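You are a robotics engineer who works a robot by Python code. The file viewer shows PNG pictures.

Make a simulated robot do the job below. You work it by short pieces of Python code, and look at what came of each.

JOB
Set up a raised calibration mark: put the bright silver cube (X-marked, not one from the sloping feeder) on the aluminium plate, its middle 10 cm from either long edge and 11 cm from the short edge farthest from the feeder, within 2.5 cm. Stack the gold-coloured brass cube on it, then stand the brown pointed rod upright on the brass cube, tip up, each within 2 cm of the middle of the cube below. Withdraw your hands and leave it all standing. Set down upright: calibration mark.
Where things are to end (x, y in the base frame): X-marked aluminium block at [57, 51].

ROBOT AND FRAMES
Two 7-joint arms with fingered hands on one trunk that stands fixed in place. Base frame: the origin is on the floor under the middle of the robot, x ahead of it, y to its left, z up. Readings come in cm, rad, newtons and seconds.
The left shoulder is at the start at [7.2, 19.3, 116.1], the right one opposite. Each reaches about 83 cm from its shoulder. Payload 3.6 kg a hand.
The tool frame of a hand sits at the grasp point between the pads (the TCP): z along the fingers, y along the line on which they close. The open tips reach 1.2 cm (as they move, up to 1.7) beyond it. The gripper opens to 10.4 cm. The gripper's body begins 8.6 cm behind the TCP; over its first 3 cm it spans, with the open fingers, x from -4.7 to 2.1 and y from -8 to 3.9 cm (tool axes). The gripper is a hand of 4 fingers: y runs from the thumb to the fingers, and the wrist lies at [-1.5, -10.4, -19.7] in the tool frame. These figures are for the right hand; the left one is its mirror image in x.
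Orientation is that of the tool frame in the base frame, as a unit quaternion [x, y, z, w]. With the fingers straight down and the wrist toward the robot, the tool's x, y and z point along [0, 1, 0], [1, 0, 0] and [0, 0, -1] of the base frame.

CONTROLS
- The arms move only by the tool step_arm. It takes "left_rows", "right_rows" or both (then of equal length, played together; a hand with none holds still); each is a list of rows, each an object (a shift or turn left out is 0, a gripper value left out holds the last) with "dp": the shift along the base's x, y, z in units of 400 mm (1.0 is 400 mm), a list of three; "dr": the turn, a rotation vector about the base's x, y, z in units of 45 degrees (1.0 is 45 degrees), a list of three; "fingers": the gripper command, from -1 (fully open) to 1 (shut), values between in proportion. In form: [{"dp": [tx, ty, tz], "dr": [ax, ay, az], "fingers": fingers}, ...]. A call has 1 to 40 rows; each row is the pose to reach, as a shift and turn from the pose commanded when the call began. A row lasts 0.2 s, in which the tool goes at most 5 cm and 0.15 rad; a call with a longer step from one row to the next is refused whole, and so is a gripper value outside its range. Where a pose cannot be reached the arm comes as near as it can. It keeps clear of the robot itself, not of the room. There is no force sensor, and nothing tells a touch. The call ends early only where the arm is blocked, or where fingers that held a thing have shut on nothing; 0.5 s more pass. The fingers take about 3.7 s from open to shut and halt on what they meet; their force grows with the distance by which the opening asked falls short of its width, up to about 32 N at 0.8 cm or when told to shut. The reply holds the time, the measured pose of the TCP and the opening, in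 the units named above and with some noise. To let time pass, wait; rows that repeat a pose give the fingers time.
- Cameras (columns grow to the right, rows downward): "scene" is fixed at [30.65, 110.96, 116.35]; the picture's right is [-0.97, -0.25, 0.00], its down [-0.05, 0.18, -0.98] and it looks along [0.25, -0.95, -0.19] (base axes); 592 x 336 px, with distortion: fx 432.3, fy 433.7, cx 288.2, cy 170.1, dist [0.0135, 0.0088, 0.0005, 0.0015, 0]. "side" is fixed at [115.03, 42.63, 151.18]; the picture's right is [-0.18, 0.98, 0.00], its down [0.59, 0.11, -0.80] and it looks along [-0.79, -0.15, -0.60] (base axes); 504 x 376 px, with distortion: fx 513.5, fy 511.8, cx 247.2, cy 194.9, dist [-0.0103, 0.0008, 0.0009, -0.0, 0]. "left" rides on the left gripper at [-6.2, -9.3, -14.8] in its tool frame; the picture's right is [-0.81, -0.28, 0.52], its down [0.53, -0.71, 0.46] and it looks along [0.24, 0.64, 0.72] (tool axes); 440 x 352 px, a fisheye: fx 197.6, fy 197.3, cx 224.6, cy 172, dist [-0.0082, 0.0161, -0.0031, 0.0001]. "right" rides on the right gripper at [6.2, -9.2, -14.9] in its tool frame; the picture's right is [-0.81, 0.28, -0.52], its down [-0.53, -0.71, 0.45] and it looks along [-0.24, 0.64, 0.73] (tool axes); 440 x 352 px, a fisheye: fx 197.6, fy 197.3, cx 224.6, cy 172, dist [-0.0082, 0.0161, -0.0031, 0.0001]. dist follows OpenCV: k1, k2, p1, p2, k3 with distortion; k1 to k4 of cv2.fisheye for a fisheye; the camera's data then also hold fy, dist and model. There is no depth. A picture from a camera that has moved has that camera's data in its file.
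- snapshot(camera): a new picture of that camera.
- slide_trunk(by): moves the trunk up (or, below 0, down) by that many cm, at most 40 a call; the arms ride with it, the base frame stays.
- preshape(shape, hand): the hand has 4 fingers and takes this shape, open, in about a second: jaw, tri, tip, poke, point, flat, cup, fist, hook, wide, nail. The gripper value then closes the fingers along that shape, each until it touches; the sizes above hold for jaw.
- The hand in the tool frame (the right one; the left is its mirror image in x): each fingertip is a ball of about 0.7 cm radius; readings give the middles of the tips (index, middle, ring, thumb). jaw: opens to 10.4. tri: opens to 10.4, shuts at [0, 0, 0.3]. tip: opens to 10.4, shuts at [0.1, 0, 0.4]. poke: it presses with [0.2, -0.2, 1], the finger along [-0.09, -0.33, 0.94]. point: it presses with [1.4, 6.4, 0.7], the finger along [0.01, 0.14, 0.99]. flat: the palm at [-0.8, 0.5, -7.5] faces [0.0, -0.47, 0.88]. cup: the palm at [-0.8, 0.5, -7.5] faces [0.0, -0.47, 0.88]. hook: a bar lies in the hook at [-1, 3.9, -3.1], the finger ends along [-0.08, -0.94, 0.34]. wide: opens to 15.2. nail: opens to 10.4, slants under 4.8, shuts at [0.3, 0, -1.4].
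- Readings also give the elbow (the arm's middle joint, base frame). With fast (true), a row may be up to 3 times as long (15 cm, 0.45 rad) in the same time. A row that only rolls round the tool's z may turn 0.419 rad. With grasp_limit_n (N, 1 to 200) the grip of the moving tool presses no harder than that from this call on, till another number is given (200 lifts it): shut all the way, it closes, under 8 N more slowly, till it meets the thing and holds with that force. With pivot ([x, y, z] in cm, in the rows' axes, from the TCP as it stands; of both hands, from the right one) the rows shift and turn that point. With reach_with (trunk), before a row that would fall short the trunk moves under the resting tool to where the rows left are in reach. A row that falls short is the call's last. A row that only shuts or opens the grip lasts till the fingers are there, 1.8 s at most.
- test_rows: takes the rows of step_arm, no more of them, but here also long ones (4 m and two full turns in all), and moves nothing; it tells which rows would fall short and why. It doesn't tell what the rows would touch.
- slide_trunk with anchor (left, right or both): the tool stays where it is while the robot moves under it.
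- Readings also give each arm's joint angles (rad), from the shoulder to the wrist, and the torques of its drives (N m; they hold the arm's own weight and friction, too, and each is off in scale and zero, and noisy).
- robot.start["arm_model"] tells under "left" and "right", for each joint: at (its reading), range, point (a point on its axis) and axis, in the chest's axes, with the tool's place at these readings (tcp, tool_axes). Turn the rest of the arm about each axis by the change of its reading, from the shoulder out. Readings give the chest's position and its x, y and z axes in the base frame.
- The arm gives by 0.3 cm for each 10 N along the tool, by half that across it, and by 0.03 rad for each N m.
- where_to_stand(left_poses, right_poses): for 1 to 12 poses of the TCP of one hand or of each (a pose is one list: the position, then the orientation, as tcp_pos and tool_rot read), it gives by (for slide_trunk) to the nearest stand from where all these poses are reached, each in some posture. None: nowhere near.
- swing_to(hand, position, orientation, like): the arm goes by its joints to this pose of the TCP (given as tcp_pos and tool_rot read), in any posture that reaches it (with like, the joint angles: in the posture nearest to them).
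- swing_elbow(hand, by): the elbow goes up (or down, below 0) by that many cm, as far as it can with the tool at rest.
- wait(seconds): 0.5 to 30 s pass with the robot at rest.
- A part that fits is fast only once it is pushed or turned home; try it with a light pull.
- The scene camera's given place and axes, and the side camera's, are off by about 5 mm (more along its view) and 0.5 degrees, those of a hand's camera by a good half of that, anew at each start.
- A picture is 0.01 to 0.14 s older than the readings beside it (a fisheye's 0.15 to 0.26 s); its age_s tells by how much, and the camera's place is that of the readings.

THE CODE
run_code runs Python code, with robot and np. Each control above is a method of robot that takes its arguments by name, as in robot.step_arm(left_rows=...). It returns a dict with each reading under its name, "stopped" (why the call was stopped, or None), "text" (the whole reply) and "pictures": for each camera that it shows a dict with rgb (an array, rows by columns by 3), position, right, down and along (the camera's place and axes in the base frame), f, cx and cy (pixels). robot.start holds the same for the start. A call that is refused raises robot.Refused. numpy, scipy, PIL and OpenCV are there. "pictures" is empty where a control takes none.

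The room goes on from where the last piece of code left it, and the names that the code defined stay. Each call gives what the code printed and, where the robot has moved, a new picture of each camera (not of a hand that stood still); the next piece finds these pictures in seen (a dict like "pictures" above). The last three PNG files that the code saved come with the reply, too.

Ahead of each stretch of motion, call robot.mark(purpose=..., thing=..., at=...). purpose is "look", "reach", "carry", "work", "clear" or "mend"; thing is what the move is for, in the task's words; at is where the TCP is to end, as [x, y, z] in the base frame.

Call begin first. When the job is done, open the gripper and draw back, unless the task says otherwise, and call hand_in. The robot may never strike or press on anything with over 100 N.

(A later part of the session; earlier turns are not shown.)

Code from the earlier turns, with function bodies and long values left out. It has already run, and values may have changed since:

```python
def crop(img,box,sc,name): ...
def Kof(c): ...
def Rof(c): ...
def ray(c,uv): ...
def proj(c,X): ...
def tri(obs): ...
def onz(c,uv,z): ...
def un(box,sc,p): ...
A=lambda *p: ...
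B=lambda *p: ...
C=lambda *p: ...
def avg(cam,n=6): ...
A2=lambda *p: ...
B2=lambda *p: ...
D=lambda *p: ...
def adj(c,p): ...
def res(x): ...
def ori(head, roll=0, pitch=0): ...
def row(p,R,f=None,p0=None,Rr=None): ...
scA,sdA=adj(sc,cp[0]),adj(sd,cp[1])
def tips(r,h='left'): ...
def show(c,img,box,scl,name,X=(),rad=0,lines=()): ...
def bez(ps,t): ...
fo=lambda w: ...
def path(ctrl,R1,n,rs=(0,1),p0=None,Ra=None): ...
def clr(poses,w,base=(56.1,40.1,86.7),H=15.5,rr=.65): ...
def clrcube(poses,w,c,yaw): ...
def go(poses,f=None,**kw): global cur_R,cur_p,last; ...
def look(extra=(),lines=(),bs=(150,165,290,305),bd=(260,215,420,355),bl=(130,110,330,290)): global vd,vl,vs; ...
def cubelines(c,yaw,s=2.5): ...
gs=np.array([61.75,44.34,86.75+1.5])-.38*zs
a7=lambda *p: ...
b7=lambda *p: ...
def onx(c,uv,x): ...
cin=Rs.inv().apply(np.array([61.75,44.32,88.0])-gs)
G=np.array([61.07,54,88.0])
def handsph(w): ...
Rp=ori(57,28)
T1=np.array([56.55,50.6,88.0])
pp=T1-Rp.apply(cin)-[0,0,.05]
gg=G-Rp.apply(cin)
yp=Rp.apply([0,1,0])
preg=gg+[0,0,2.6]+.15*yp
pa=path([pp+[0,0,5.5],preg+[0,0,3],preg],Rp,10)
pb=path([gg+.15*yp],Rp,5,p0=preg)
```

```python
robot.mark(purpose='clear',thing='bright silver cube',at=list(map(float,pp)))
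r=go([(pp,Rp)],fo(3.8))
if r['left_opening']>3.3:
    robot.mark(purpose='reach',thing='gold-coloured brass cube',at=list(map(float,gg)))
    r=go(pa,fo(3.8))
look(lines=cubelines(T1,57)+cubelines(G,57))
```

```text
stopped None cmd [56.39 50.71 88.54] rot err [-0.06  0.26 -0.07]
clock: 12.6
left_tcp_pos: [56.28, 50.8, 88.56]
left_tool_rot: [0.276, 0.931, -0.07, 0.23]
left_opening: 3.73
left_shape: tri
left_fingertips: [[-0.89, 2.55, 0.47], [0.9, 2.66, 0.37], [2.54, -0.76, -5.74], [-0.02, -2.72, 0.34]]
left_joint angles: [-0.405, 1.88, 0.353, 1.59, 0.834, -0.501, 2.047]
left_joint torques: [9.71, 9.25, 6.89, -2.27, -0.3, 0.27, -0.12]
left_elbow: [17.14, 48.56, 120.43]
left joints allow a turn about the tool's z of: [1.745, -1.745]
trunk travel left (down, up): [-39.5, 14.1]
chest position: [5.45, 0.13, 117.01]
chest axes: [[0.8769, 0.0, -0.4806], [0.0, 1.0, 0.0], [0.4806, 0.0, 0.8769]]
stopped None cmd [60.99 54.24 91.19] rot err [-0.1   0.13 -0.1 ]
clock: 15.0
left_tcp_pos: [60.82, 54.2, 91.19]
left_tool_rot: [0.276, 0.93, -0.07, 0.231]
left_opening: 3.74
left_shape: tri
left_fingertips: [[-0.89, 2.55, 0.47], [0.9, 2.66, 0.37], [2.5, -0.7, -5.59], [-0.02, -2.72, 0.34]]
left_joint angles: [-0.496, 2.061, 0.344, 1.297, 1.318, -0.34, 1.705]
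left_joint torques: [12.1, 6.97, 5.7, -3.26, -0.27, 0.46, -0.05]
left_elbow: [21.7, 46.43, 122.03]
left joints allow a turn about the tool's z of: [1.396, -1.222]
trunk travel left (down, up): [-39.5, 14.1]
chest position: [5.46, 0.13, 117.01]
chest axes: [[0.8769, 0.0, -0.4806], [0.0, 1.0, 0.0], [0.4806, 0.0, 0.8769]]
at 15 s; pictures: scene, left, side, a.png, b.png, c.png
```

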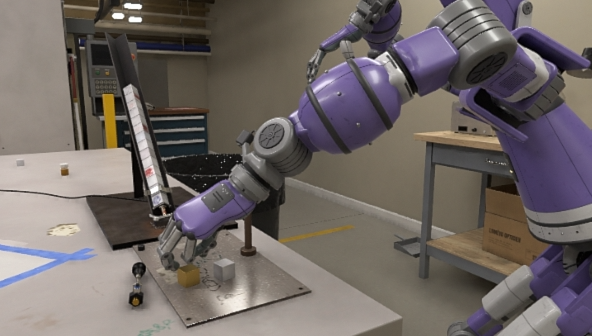

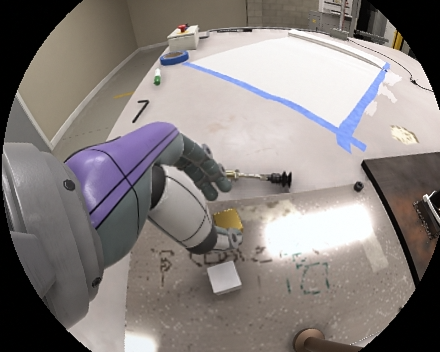

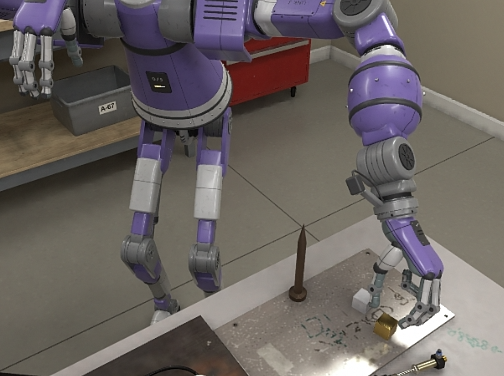

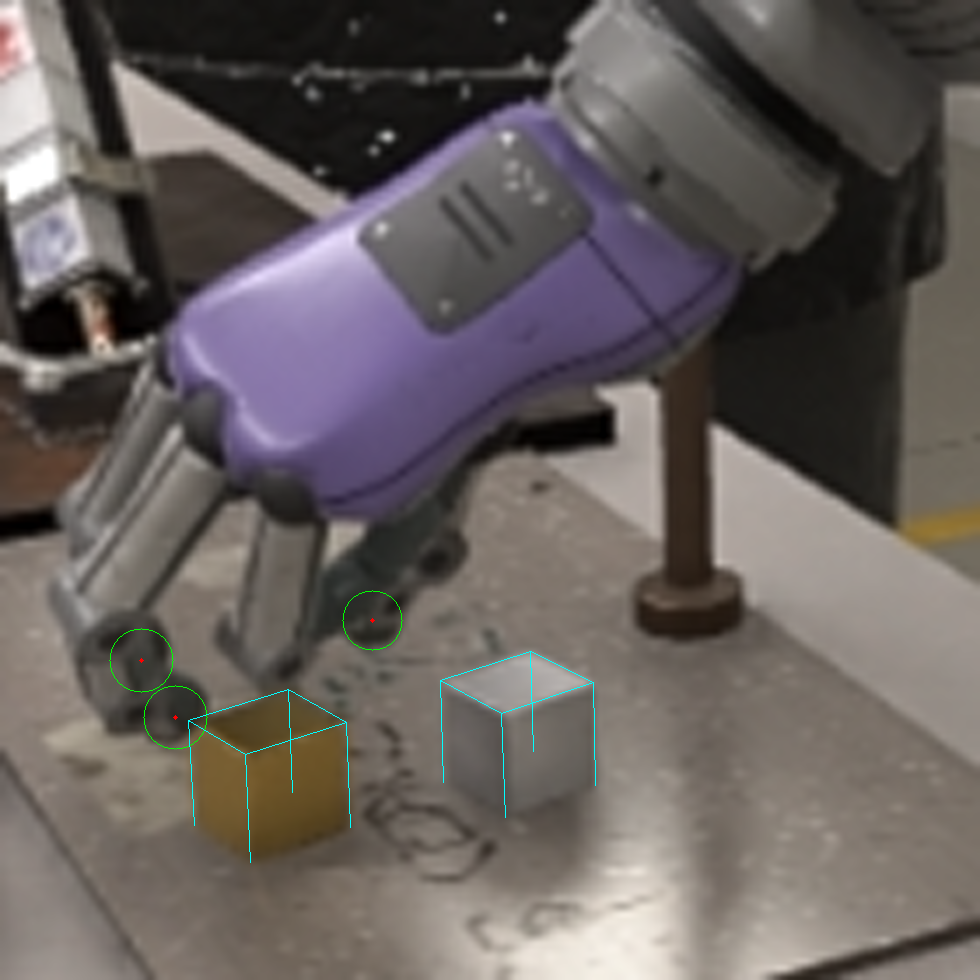

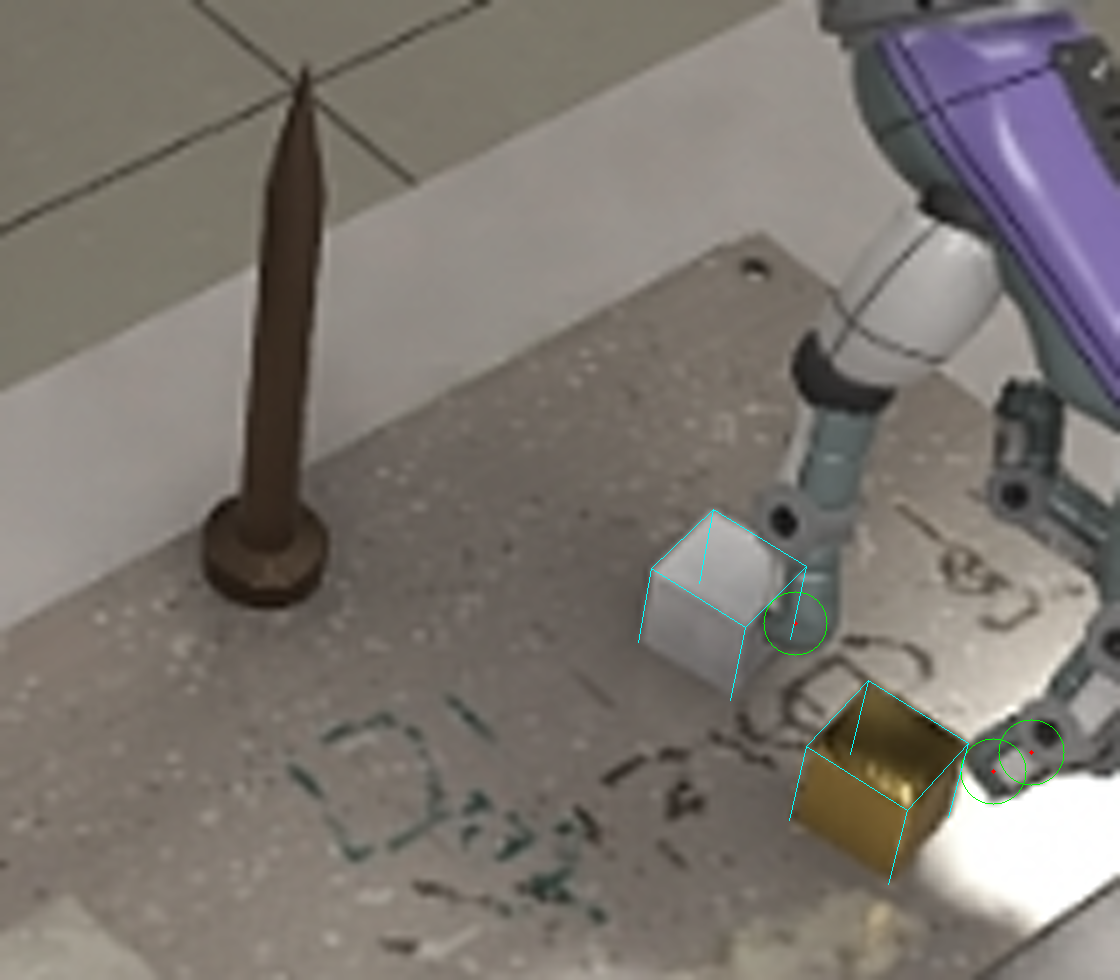

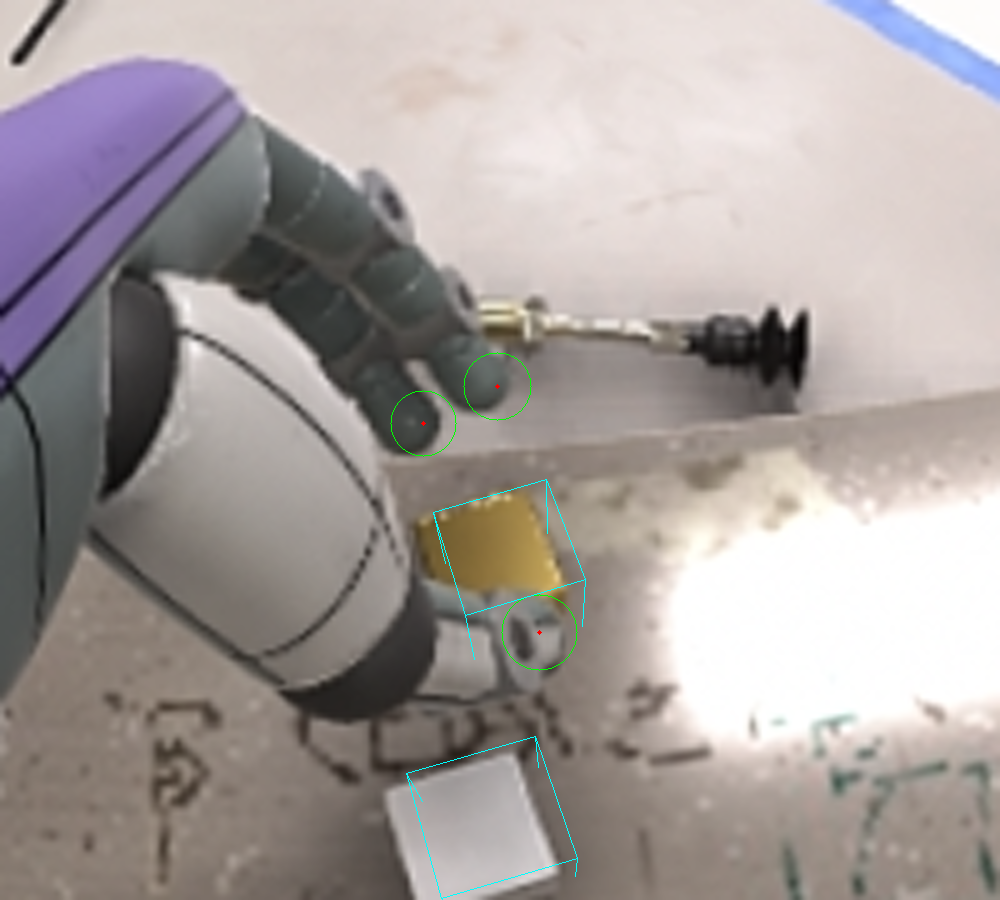

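```python
gg2=gg+[.14,.03,0]
robot.mark(purpose='reach',thing='gold-coloured brass cube',at=list(map(float,gg2)))
pb=path([gg2],Rp,5)
r=go(pb+[pb[-1]],[fo(3.8)]*5+[1],grasp_limit_n=12)
look(lines=cubelines(T1,57)+cubelines(G,57))
```

```text
stopped None cmd [61.05 54.14 88.59] rot err [-0.06  0.26 -0.07]
clock: 18.0
left_tcp_pos: [60.97, 54.21, 88.7]
left_tool_rot: [0.276, 0.931, -0.07, 0.23]
left_opening: 2.08
left_shape: tri
left_fingertips: [[-0.89, 1.76, 0.33], [0.89, 1.7, 0.41], [2.48, -0.65, -6.11], [0.04, -1.82, 0.35]]
left_joint angles: [-0.595, 2.077, 0.377, 1.269, 1.223, -0.297, 1.817]
left_joint torques: [11.94, 7.26, 5.59, -3.77, -0.16, 0.38, -0.1]
left_elbow: [22.8, 45.75, 121.07]
left joints allow a turn about the tool's z of: [1.222, -1.222]
trunk travel left (down, up): [-39.5, 14.1]
chest position: [5.46, 0.13, 117.01]
chest axes: [[0.8769, 0.0, -0.4806], [0.0, 1.0, 0.0], [0.4806, 0.0, 0.8769]]
at 18 s; pictures: scene, left, side, a.png, b.png, c.png
```

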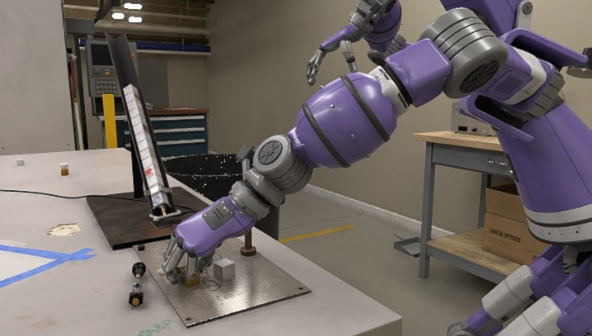

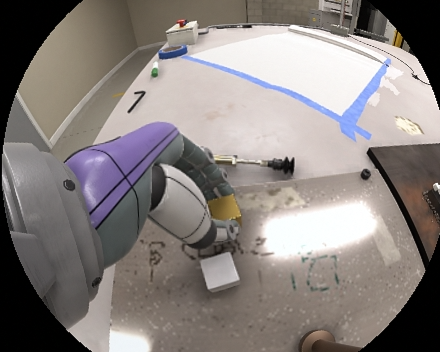

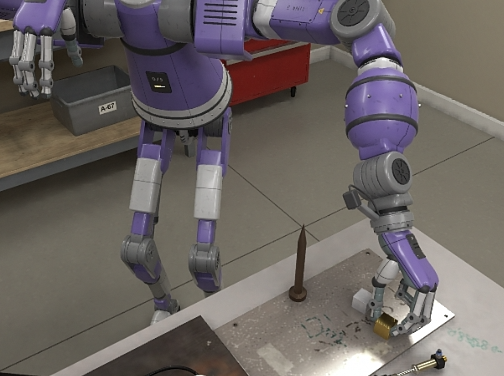

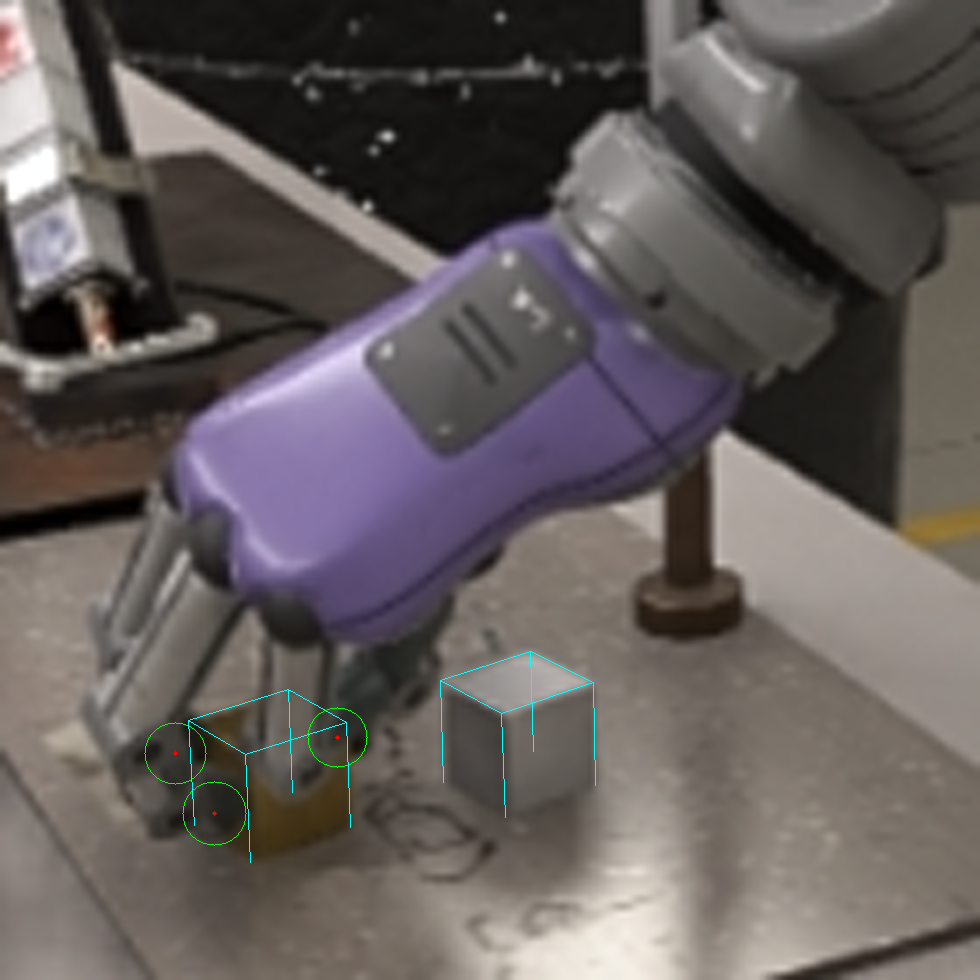

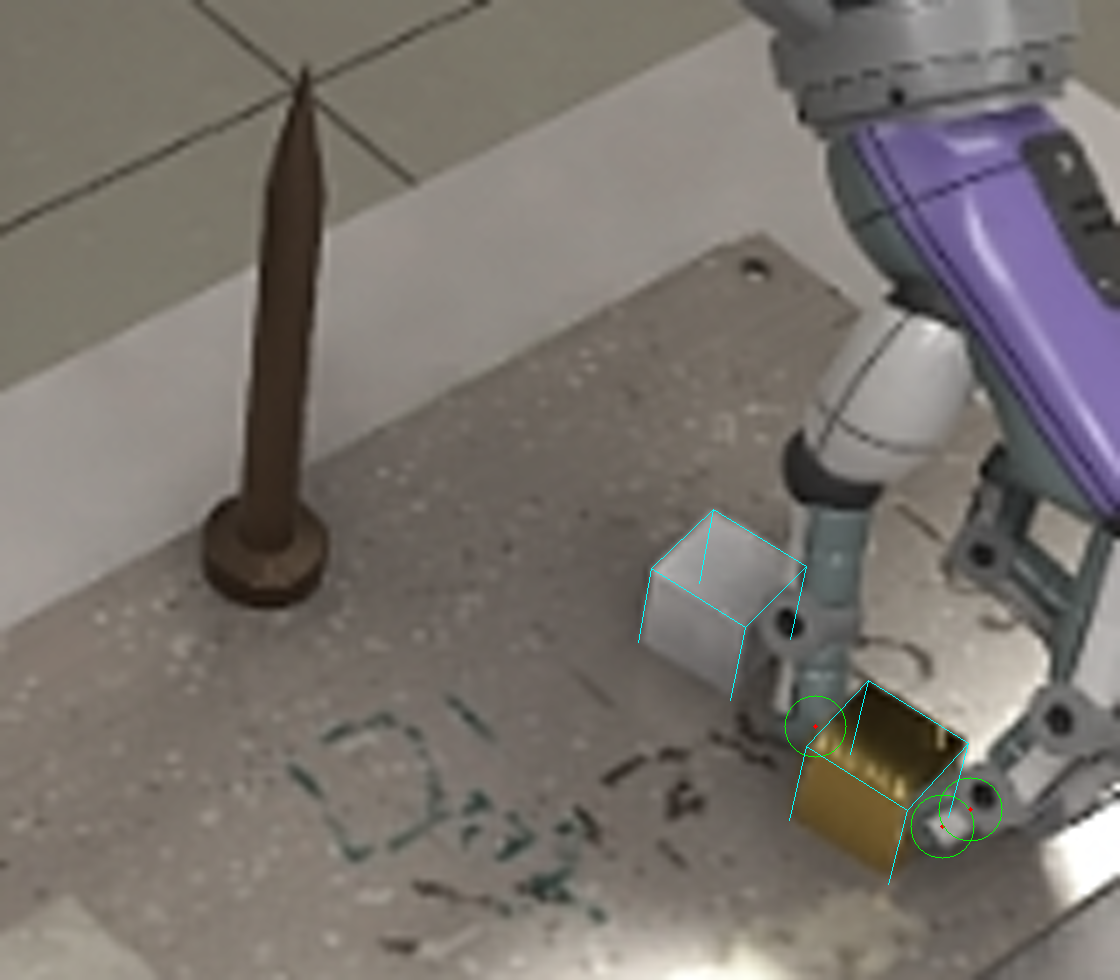

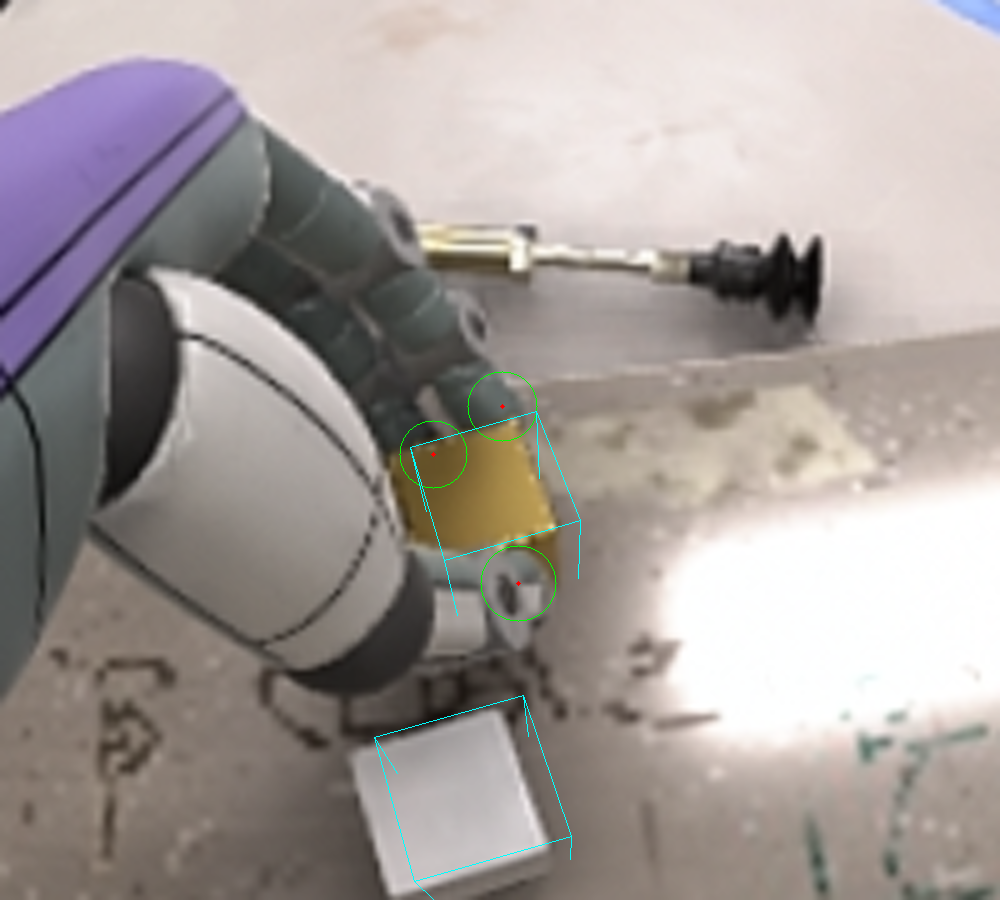

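```python
pg=gg2+(T1-G)+[0,0,2.42]
pa=path([gg2+[0,0,5.5],pg+[0,0,4],pg+[0,0,1.2],pg],Rp,14)
print(np.array([p-pg for p,_ in pa]).T,clr(pa,2.5).min())
robot.mark(purpose='carry',thing='gold-coloured brass cube',at=list(map(float,pg)))
r=go(pa)
T2=T1+[0,0,2.42]
look(lines=cubelines(T1,57,2.42)+cubelines(T2,57,2.42))
```

```text
[[ 4.51  4.44  4.2   3.71  3.01  2.2   1.41  0.78  0.35  0.12  0.03  0.    0.    0.  ]
 [ 3.4   3.34  3.16  2.79  2.27  1.65  1.06  0.58  0.26  0.09  0.02  0.    0.    0.  ]
 [-2.11 -1.29 -0.2   0.9   1.78  2.3   2.42  2.19  1.72  1.17  0.67  0.29  0.07  0.  ]] 5.109497761234954
stopped None cmd [56.53 50.74 91.01] rot err [-0.12  0.17  0.04]
clock: 21.0
left_tcp_pos: [56.56, 50.82, 91.16]
left_tool_rot: [0.275, 0.931, -0.07, 0.231]
left_opening: 2.06
left_shape: tri
left_fingertips: [[-0.89, 1.76, 0.33], [0.89, 1.7, 0.41], [2.57, -0.46, -6.51], [0.04, -1.82, 0.35]]
left_joint angles: [-0.283, 1.883, 0.291, 1.611, 0.93, -0.534, 1.955]
left_joint torques: [9.07, 10.27, 6.72, -1.67, -0.23, 0.4, -0.09]
left_elbow: [16.71, 48.73, 121.36]
left joints allow a turn about the tool's z of: [1.92, -1.745]
trunk travel left (down, up): [-39.5, 14.1]
chest position: [5.43, 0.13, 117.02]
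chest axes: [[0.8771, 0.0001, -0.4803], [0.0, 1.0, 0.0], [0.4803, 0.0, 0.8771]]
at 21 s; pictures: scene, left, side, a.png, b.png, c.png
```

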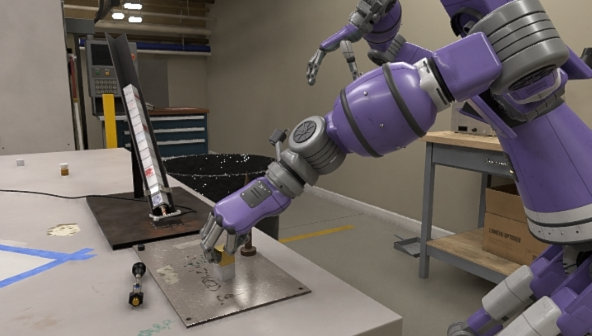

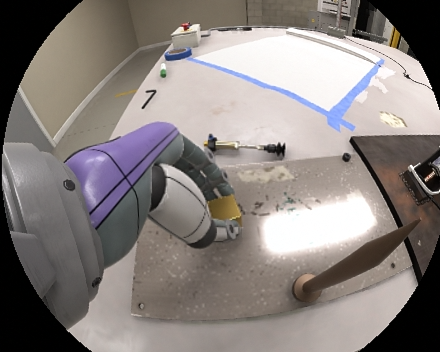

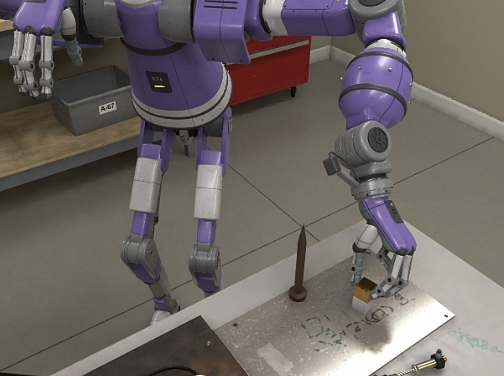

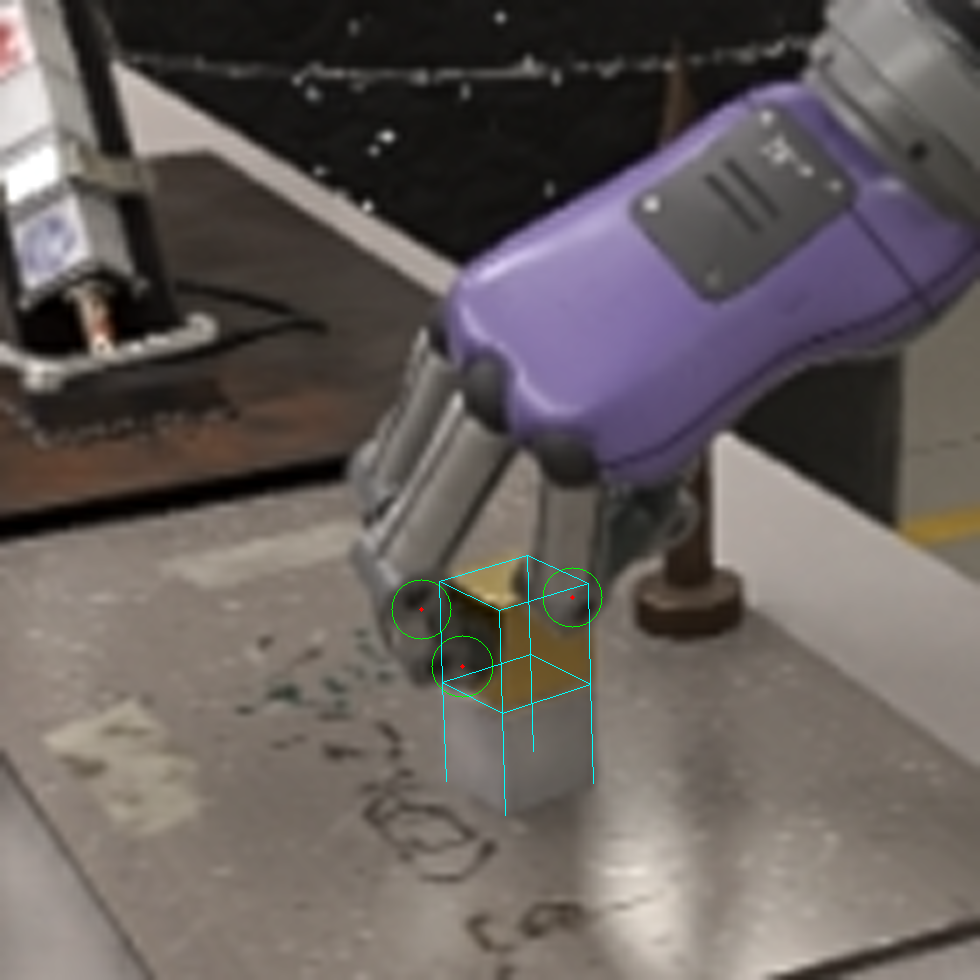

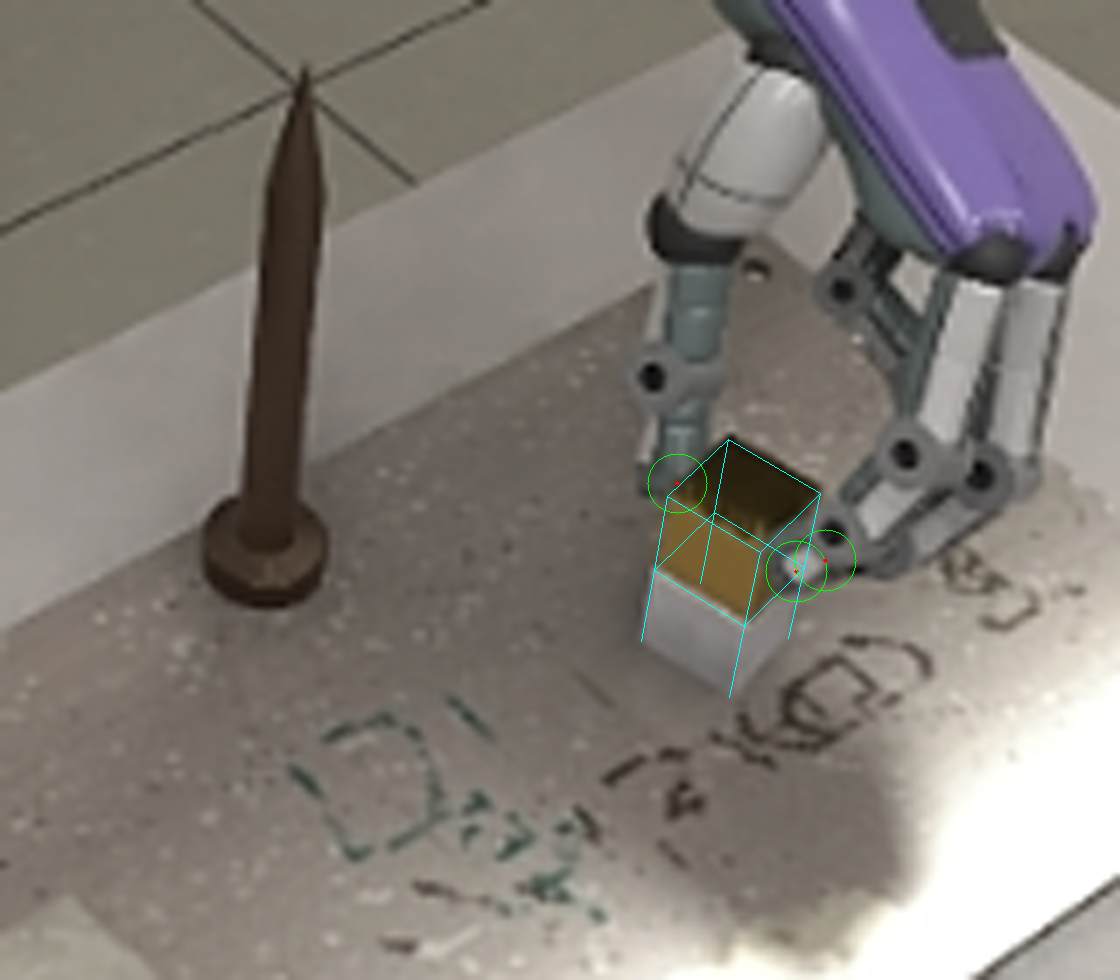

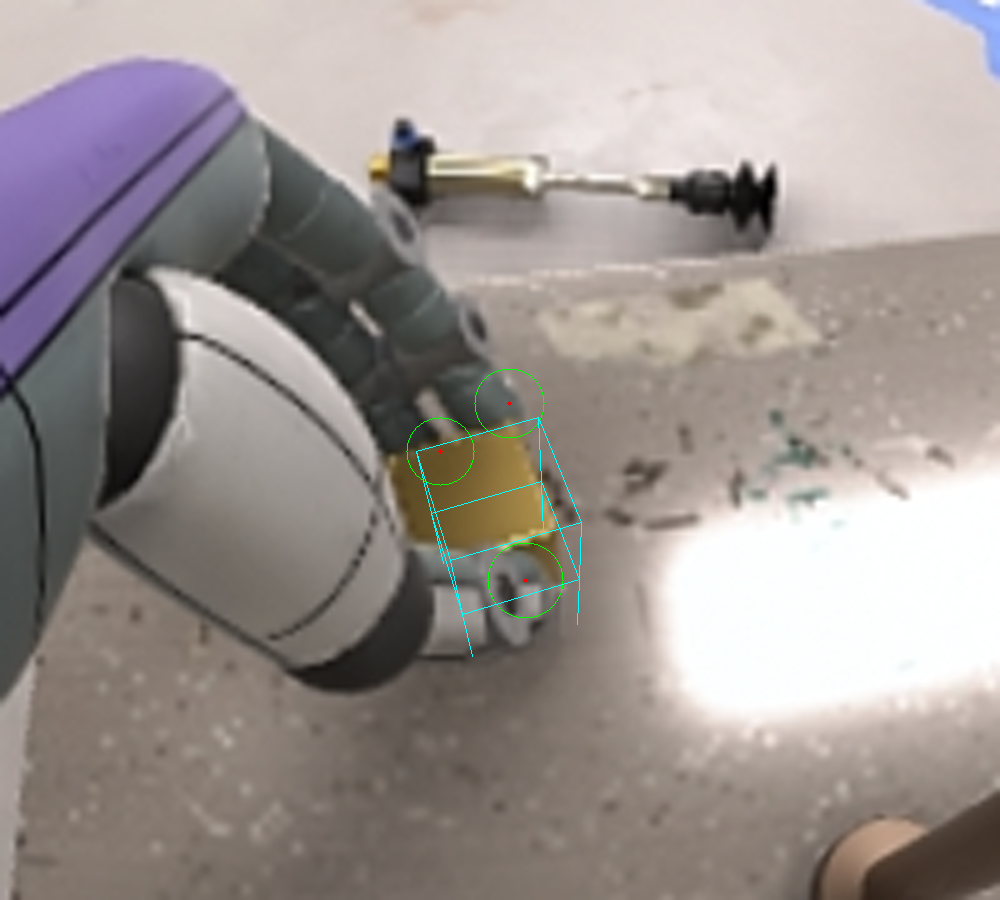

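```python
print(tri([(scA,a7(677,38)),(sdA,b7(306,63))]),tri([(scA,a7(689,592)),(sdA,b7(266,544))]))
Rr=ori(30,0);RB=np.array([56.11,40.1,86.78])
prr=np.array([56.11,40.1,103.2])
pa=path([pg+[0,0,10],[56.3,49,110],[56.11,40.1,110],prr],Rr,17,rs=(.12,.8))
print(clr(pa,4.4),clrcube(pa,4.4,T2,57),max(p[2] for p,_ in pa))
print(robot.test_rows(left_rows=[row(p,R) for p,R in pa+[([56.11,40.1,97.5],Rr),([56.11,42,104],Rr),([56.5,50.6,104],Rr),([56.5,50.6,102],Rr),([56.5,50.6,110],Rr),([46,50.6,114],Rr)]])['text'])
```

```text
(array([ 56.15,  40.08, 102.27]), [array([-0.1,  0. ]), array([-0. , -0.1])]) (array([56.12, 40.1 , 87.46]), [array([-0.1,  0.1]), array([-0.1, -0.1])])
[6.39 6.95 6.89 6.75 6.5  6.03 5.4  5.03 4.86 4.67 4.33 3.81 3.1  2.41 1.88 1.6  1.53] [ 0.74  0.88  1.69  3.53  5.86  8.29 10.58 12.51 13.92 14.78 15.16 15.08 14.59 13.88 13.13 12.54 12.31] 107.5041008908863
every row is in reach
left fingertips at the last pose, as now bent (base frame): [[47.9, 50.8, 113.7], [47.0, 52.3, 113.6], [44.3, 52.6, 120.5], [44.4, 49.8, 113.7]]
at 21 s; pictures: scene, side
```

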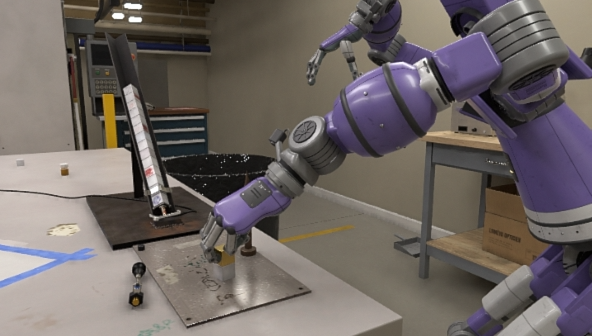

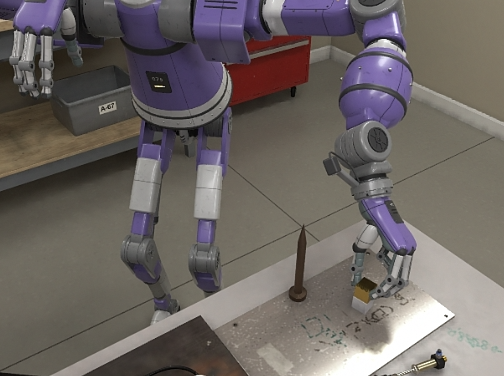

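```python
robot.mark(purpose='clear',thing='gold-coloured brass cube',at=list(map(float,pg)))
r=go([(pg,Rp)],fo(4.0))
if r['left_opening']>3.4:
    robot.mark(purpose='reach',thing='brown pointed rod',at=[56.1,40.1,97.5])
    r=go(pa,fo(4.0))
def rodlines(b,t): return [(np.array(b),np.array(t))]
look(lines=cubelines(T2,57,2.42)+rodlines(RB,RB+[0,0,15.5]),bs=(170,140,310,290),bd=(250,180,410,330))
```

```text
stopped None cmd [56.53 50.74 91.01] rot err [ 0.02  0.13 -0.04]
clock: 22.3
left_tcp_pos: [56.45, 50.71, 91.02]
left_tool_rot: [0.276, 0.931, -0.069, 0.231]
left_opening: 3.92
left_shape: tri
left_fingertips: [[-0.98, 2.74, 0.45], [0.93, 2.71, 0.32], [2.45, -0.71, -5.69], [-0.01, -2.78, 0.3]]
left_joint angles: [-0.286, 1.883, 0.293, 1.611, 0.929, -0.532, 1.957]
left_joint torques: [9.97, 10.34, 7.24, -2.04, -0.34, 0.39, -0.12]
left_elbow: [16.71, 48.73, 121.36]
left joints allow a turn about the tool's z of: [1.92, -1.745]
trunk travel left (down, up): [-39.5, 14.1]
chest position: [5.45, 0.13, 117.02]
chest axes: [[0.877, 0.0, -0.4805], [0.0, 1.0, 0.0], [0.4805, 0.0, 0.877]]
stopped None cmd [ 56.11  40.1  103.2 ] rot err [-0.14  0.21  0.16]
clock: 26.0
left_tcp_pos: [56.15, 40.18, 103.25]
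left_tool_rot: [0.499, 0.867, -0.002, -0.001]
left_opening: 3.95
left_shape: tri
left_fingertips: [[-0.98, 2.74, 0.45], [0.93, 2.71, 0.32], [2.52, -0.73, -5.57], [-0.01, -2.78, 0.3]]
left_joint angles: [-0.037, 2.232, 0.325, 1.733, 1.466, -0.874, 1.208]
left_joint torques: [10.99, 8.29, 6.23, -3.34, -0.47, 0.44, -0.11]
left_elbow: [19.71, 43.61, 131.91]
left joints allow a turn about the tool's z of: [2.094, -1.745]
trunk travel left (down, up): [-39.5, 14.1]
chest position: [5.45, 0.13, 117.02]
chest axes: [[0.877, 0.0, -0.4805], [0.0, 1.0, 0.0], [0.4805, 0.0, 0.877]]
at 26 s; pictures: scene, left, side, a.png, b.png, c.png
```

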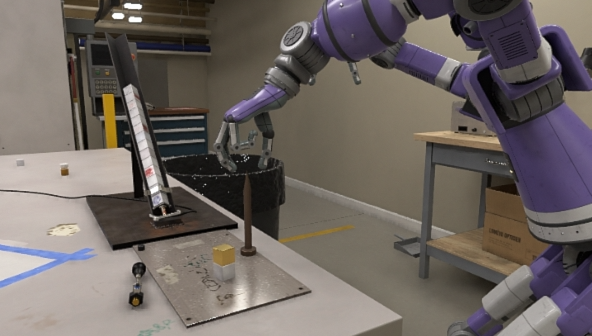

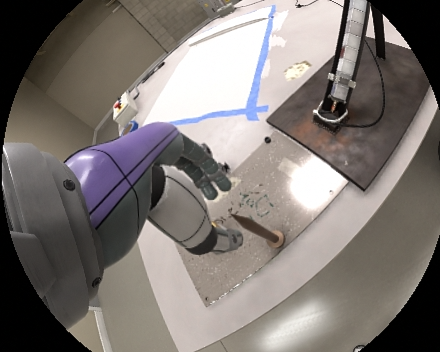

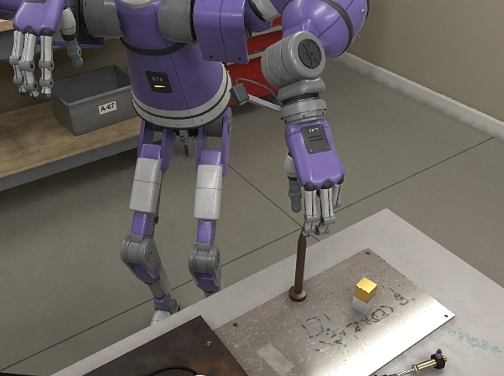

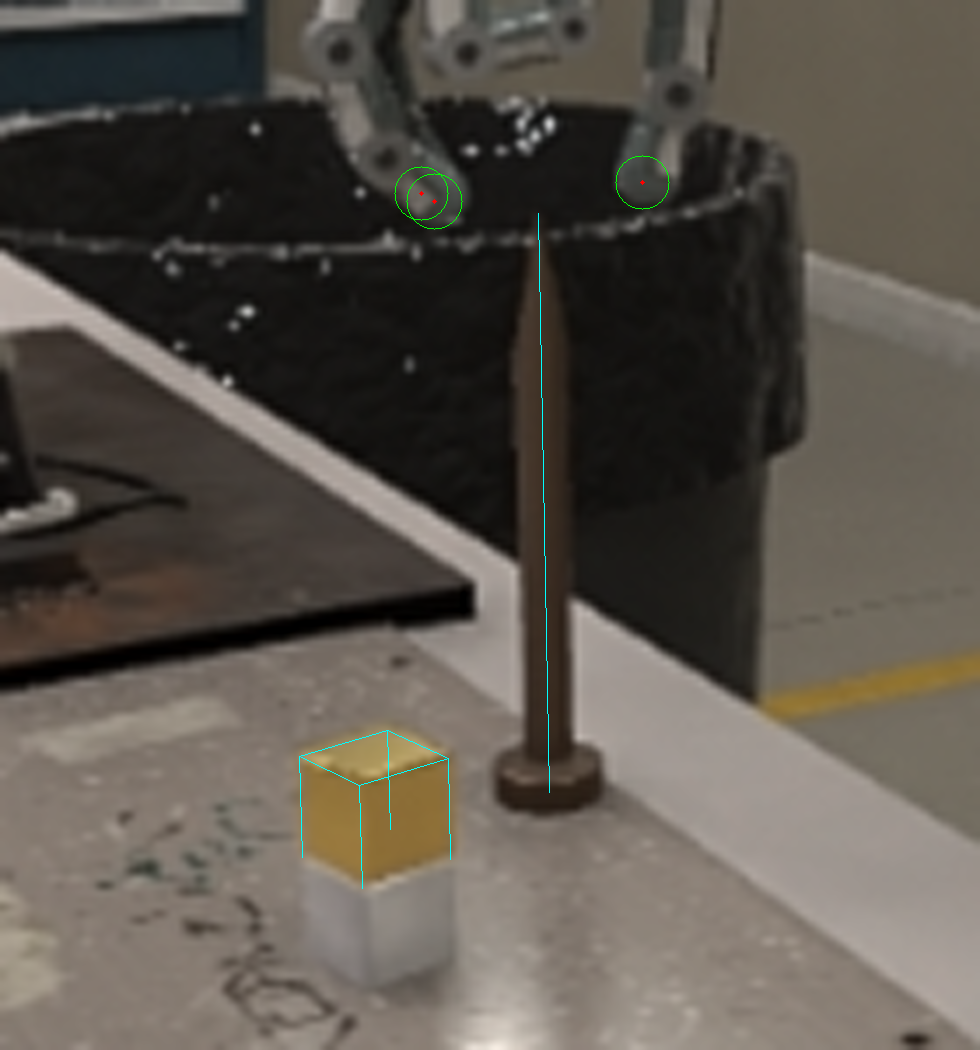

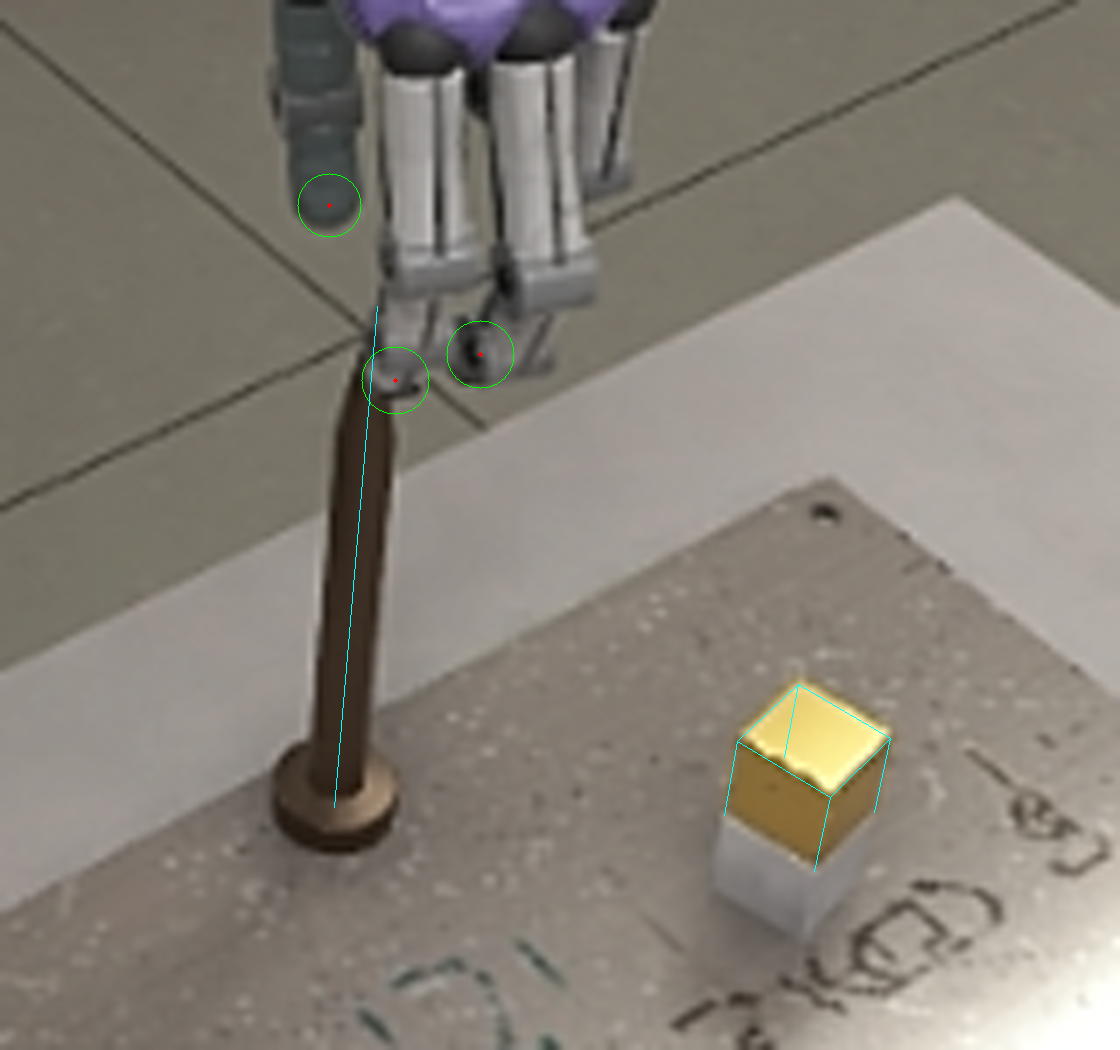

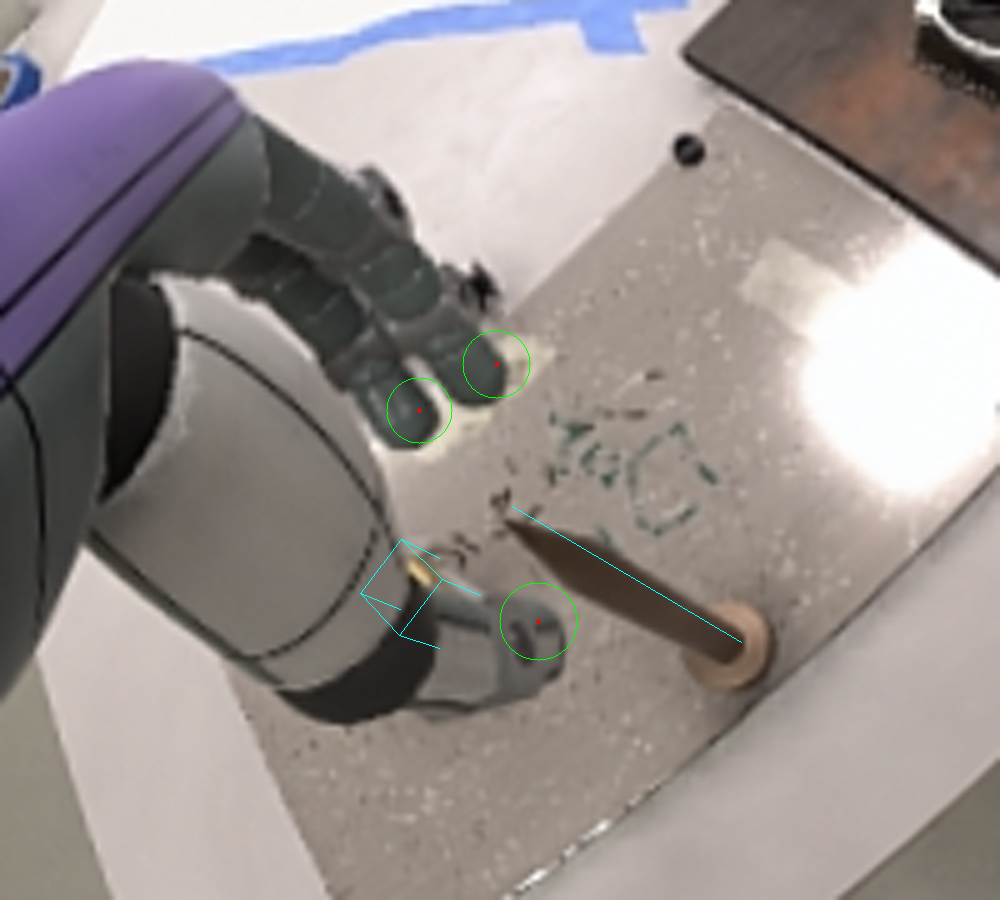

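```python
gr=np.array([55.96,39.97,97.6])
robot.mark(purpose='reach',thing='brown pointed rod',at=list(map(float,gr)))
pb=path([gr],Rr,7)
r=go(pb+[pb[-1]],[fo(2.8)]*7+[1],grasp_limit_n=8)
look(lines=cubelines(T2,57,2.42)+rodlines(RB,RB+[0,0,15.5]),bs=(170,140,310,290),bd=(250,180,410,330))
```

```text
stopped None cmd [55.96 39.97 97.6 ] rot err [-0.14  0.21  0.16]
clock: 29.6
left_tcp_pos: [55.9, 40.07, 97.55]
left_tool_rot: [0.499, 0.867, -0.002, -0.001]
left_opening: 0.74
left_shape: tri
left_fingertips: [[-0.9, 0.9, 0.43], [0.78, 0.89, 0.27], [2.54, -0.71, -5.95], [-0.05, -1.26, 0.27]]
left_joint angles: [-0.148, 2.229, 0.288, 1.768, 1.311, -0.777, 1.368]
left_joint torques: [11.54, 8.23, 6.36, -3.61, -0.38, 0.26, -0.16]
left_elbow: [21.37, 43.45, 130.44]
left joints allow a turn about the tool's z of: [2.094, -1.92]
trunk travel left (down, up): [-39.5, 14.1]
chest position: [5.38, -0.05, 117.09]
chest axes: [[0.8777, 0.0, -0.4791], [0.0, 1.0, 0.0], [0.4791, 0.0, 0.8777]]
at 30 s; pictures: scene, left, side, a.png, b.png, c.png
```

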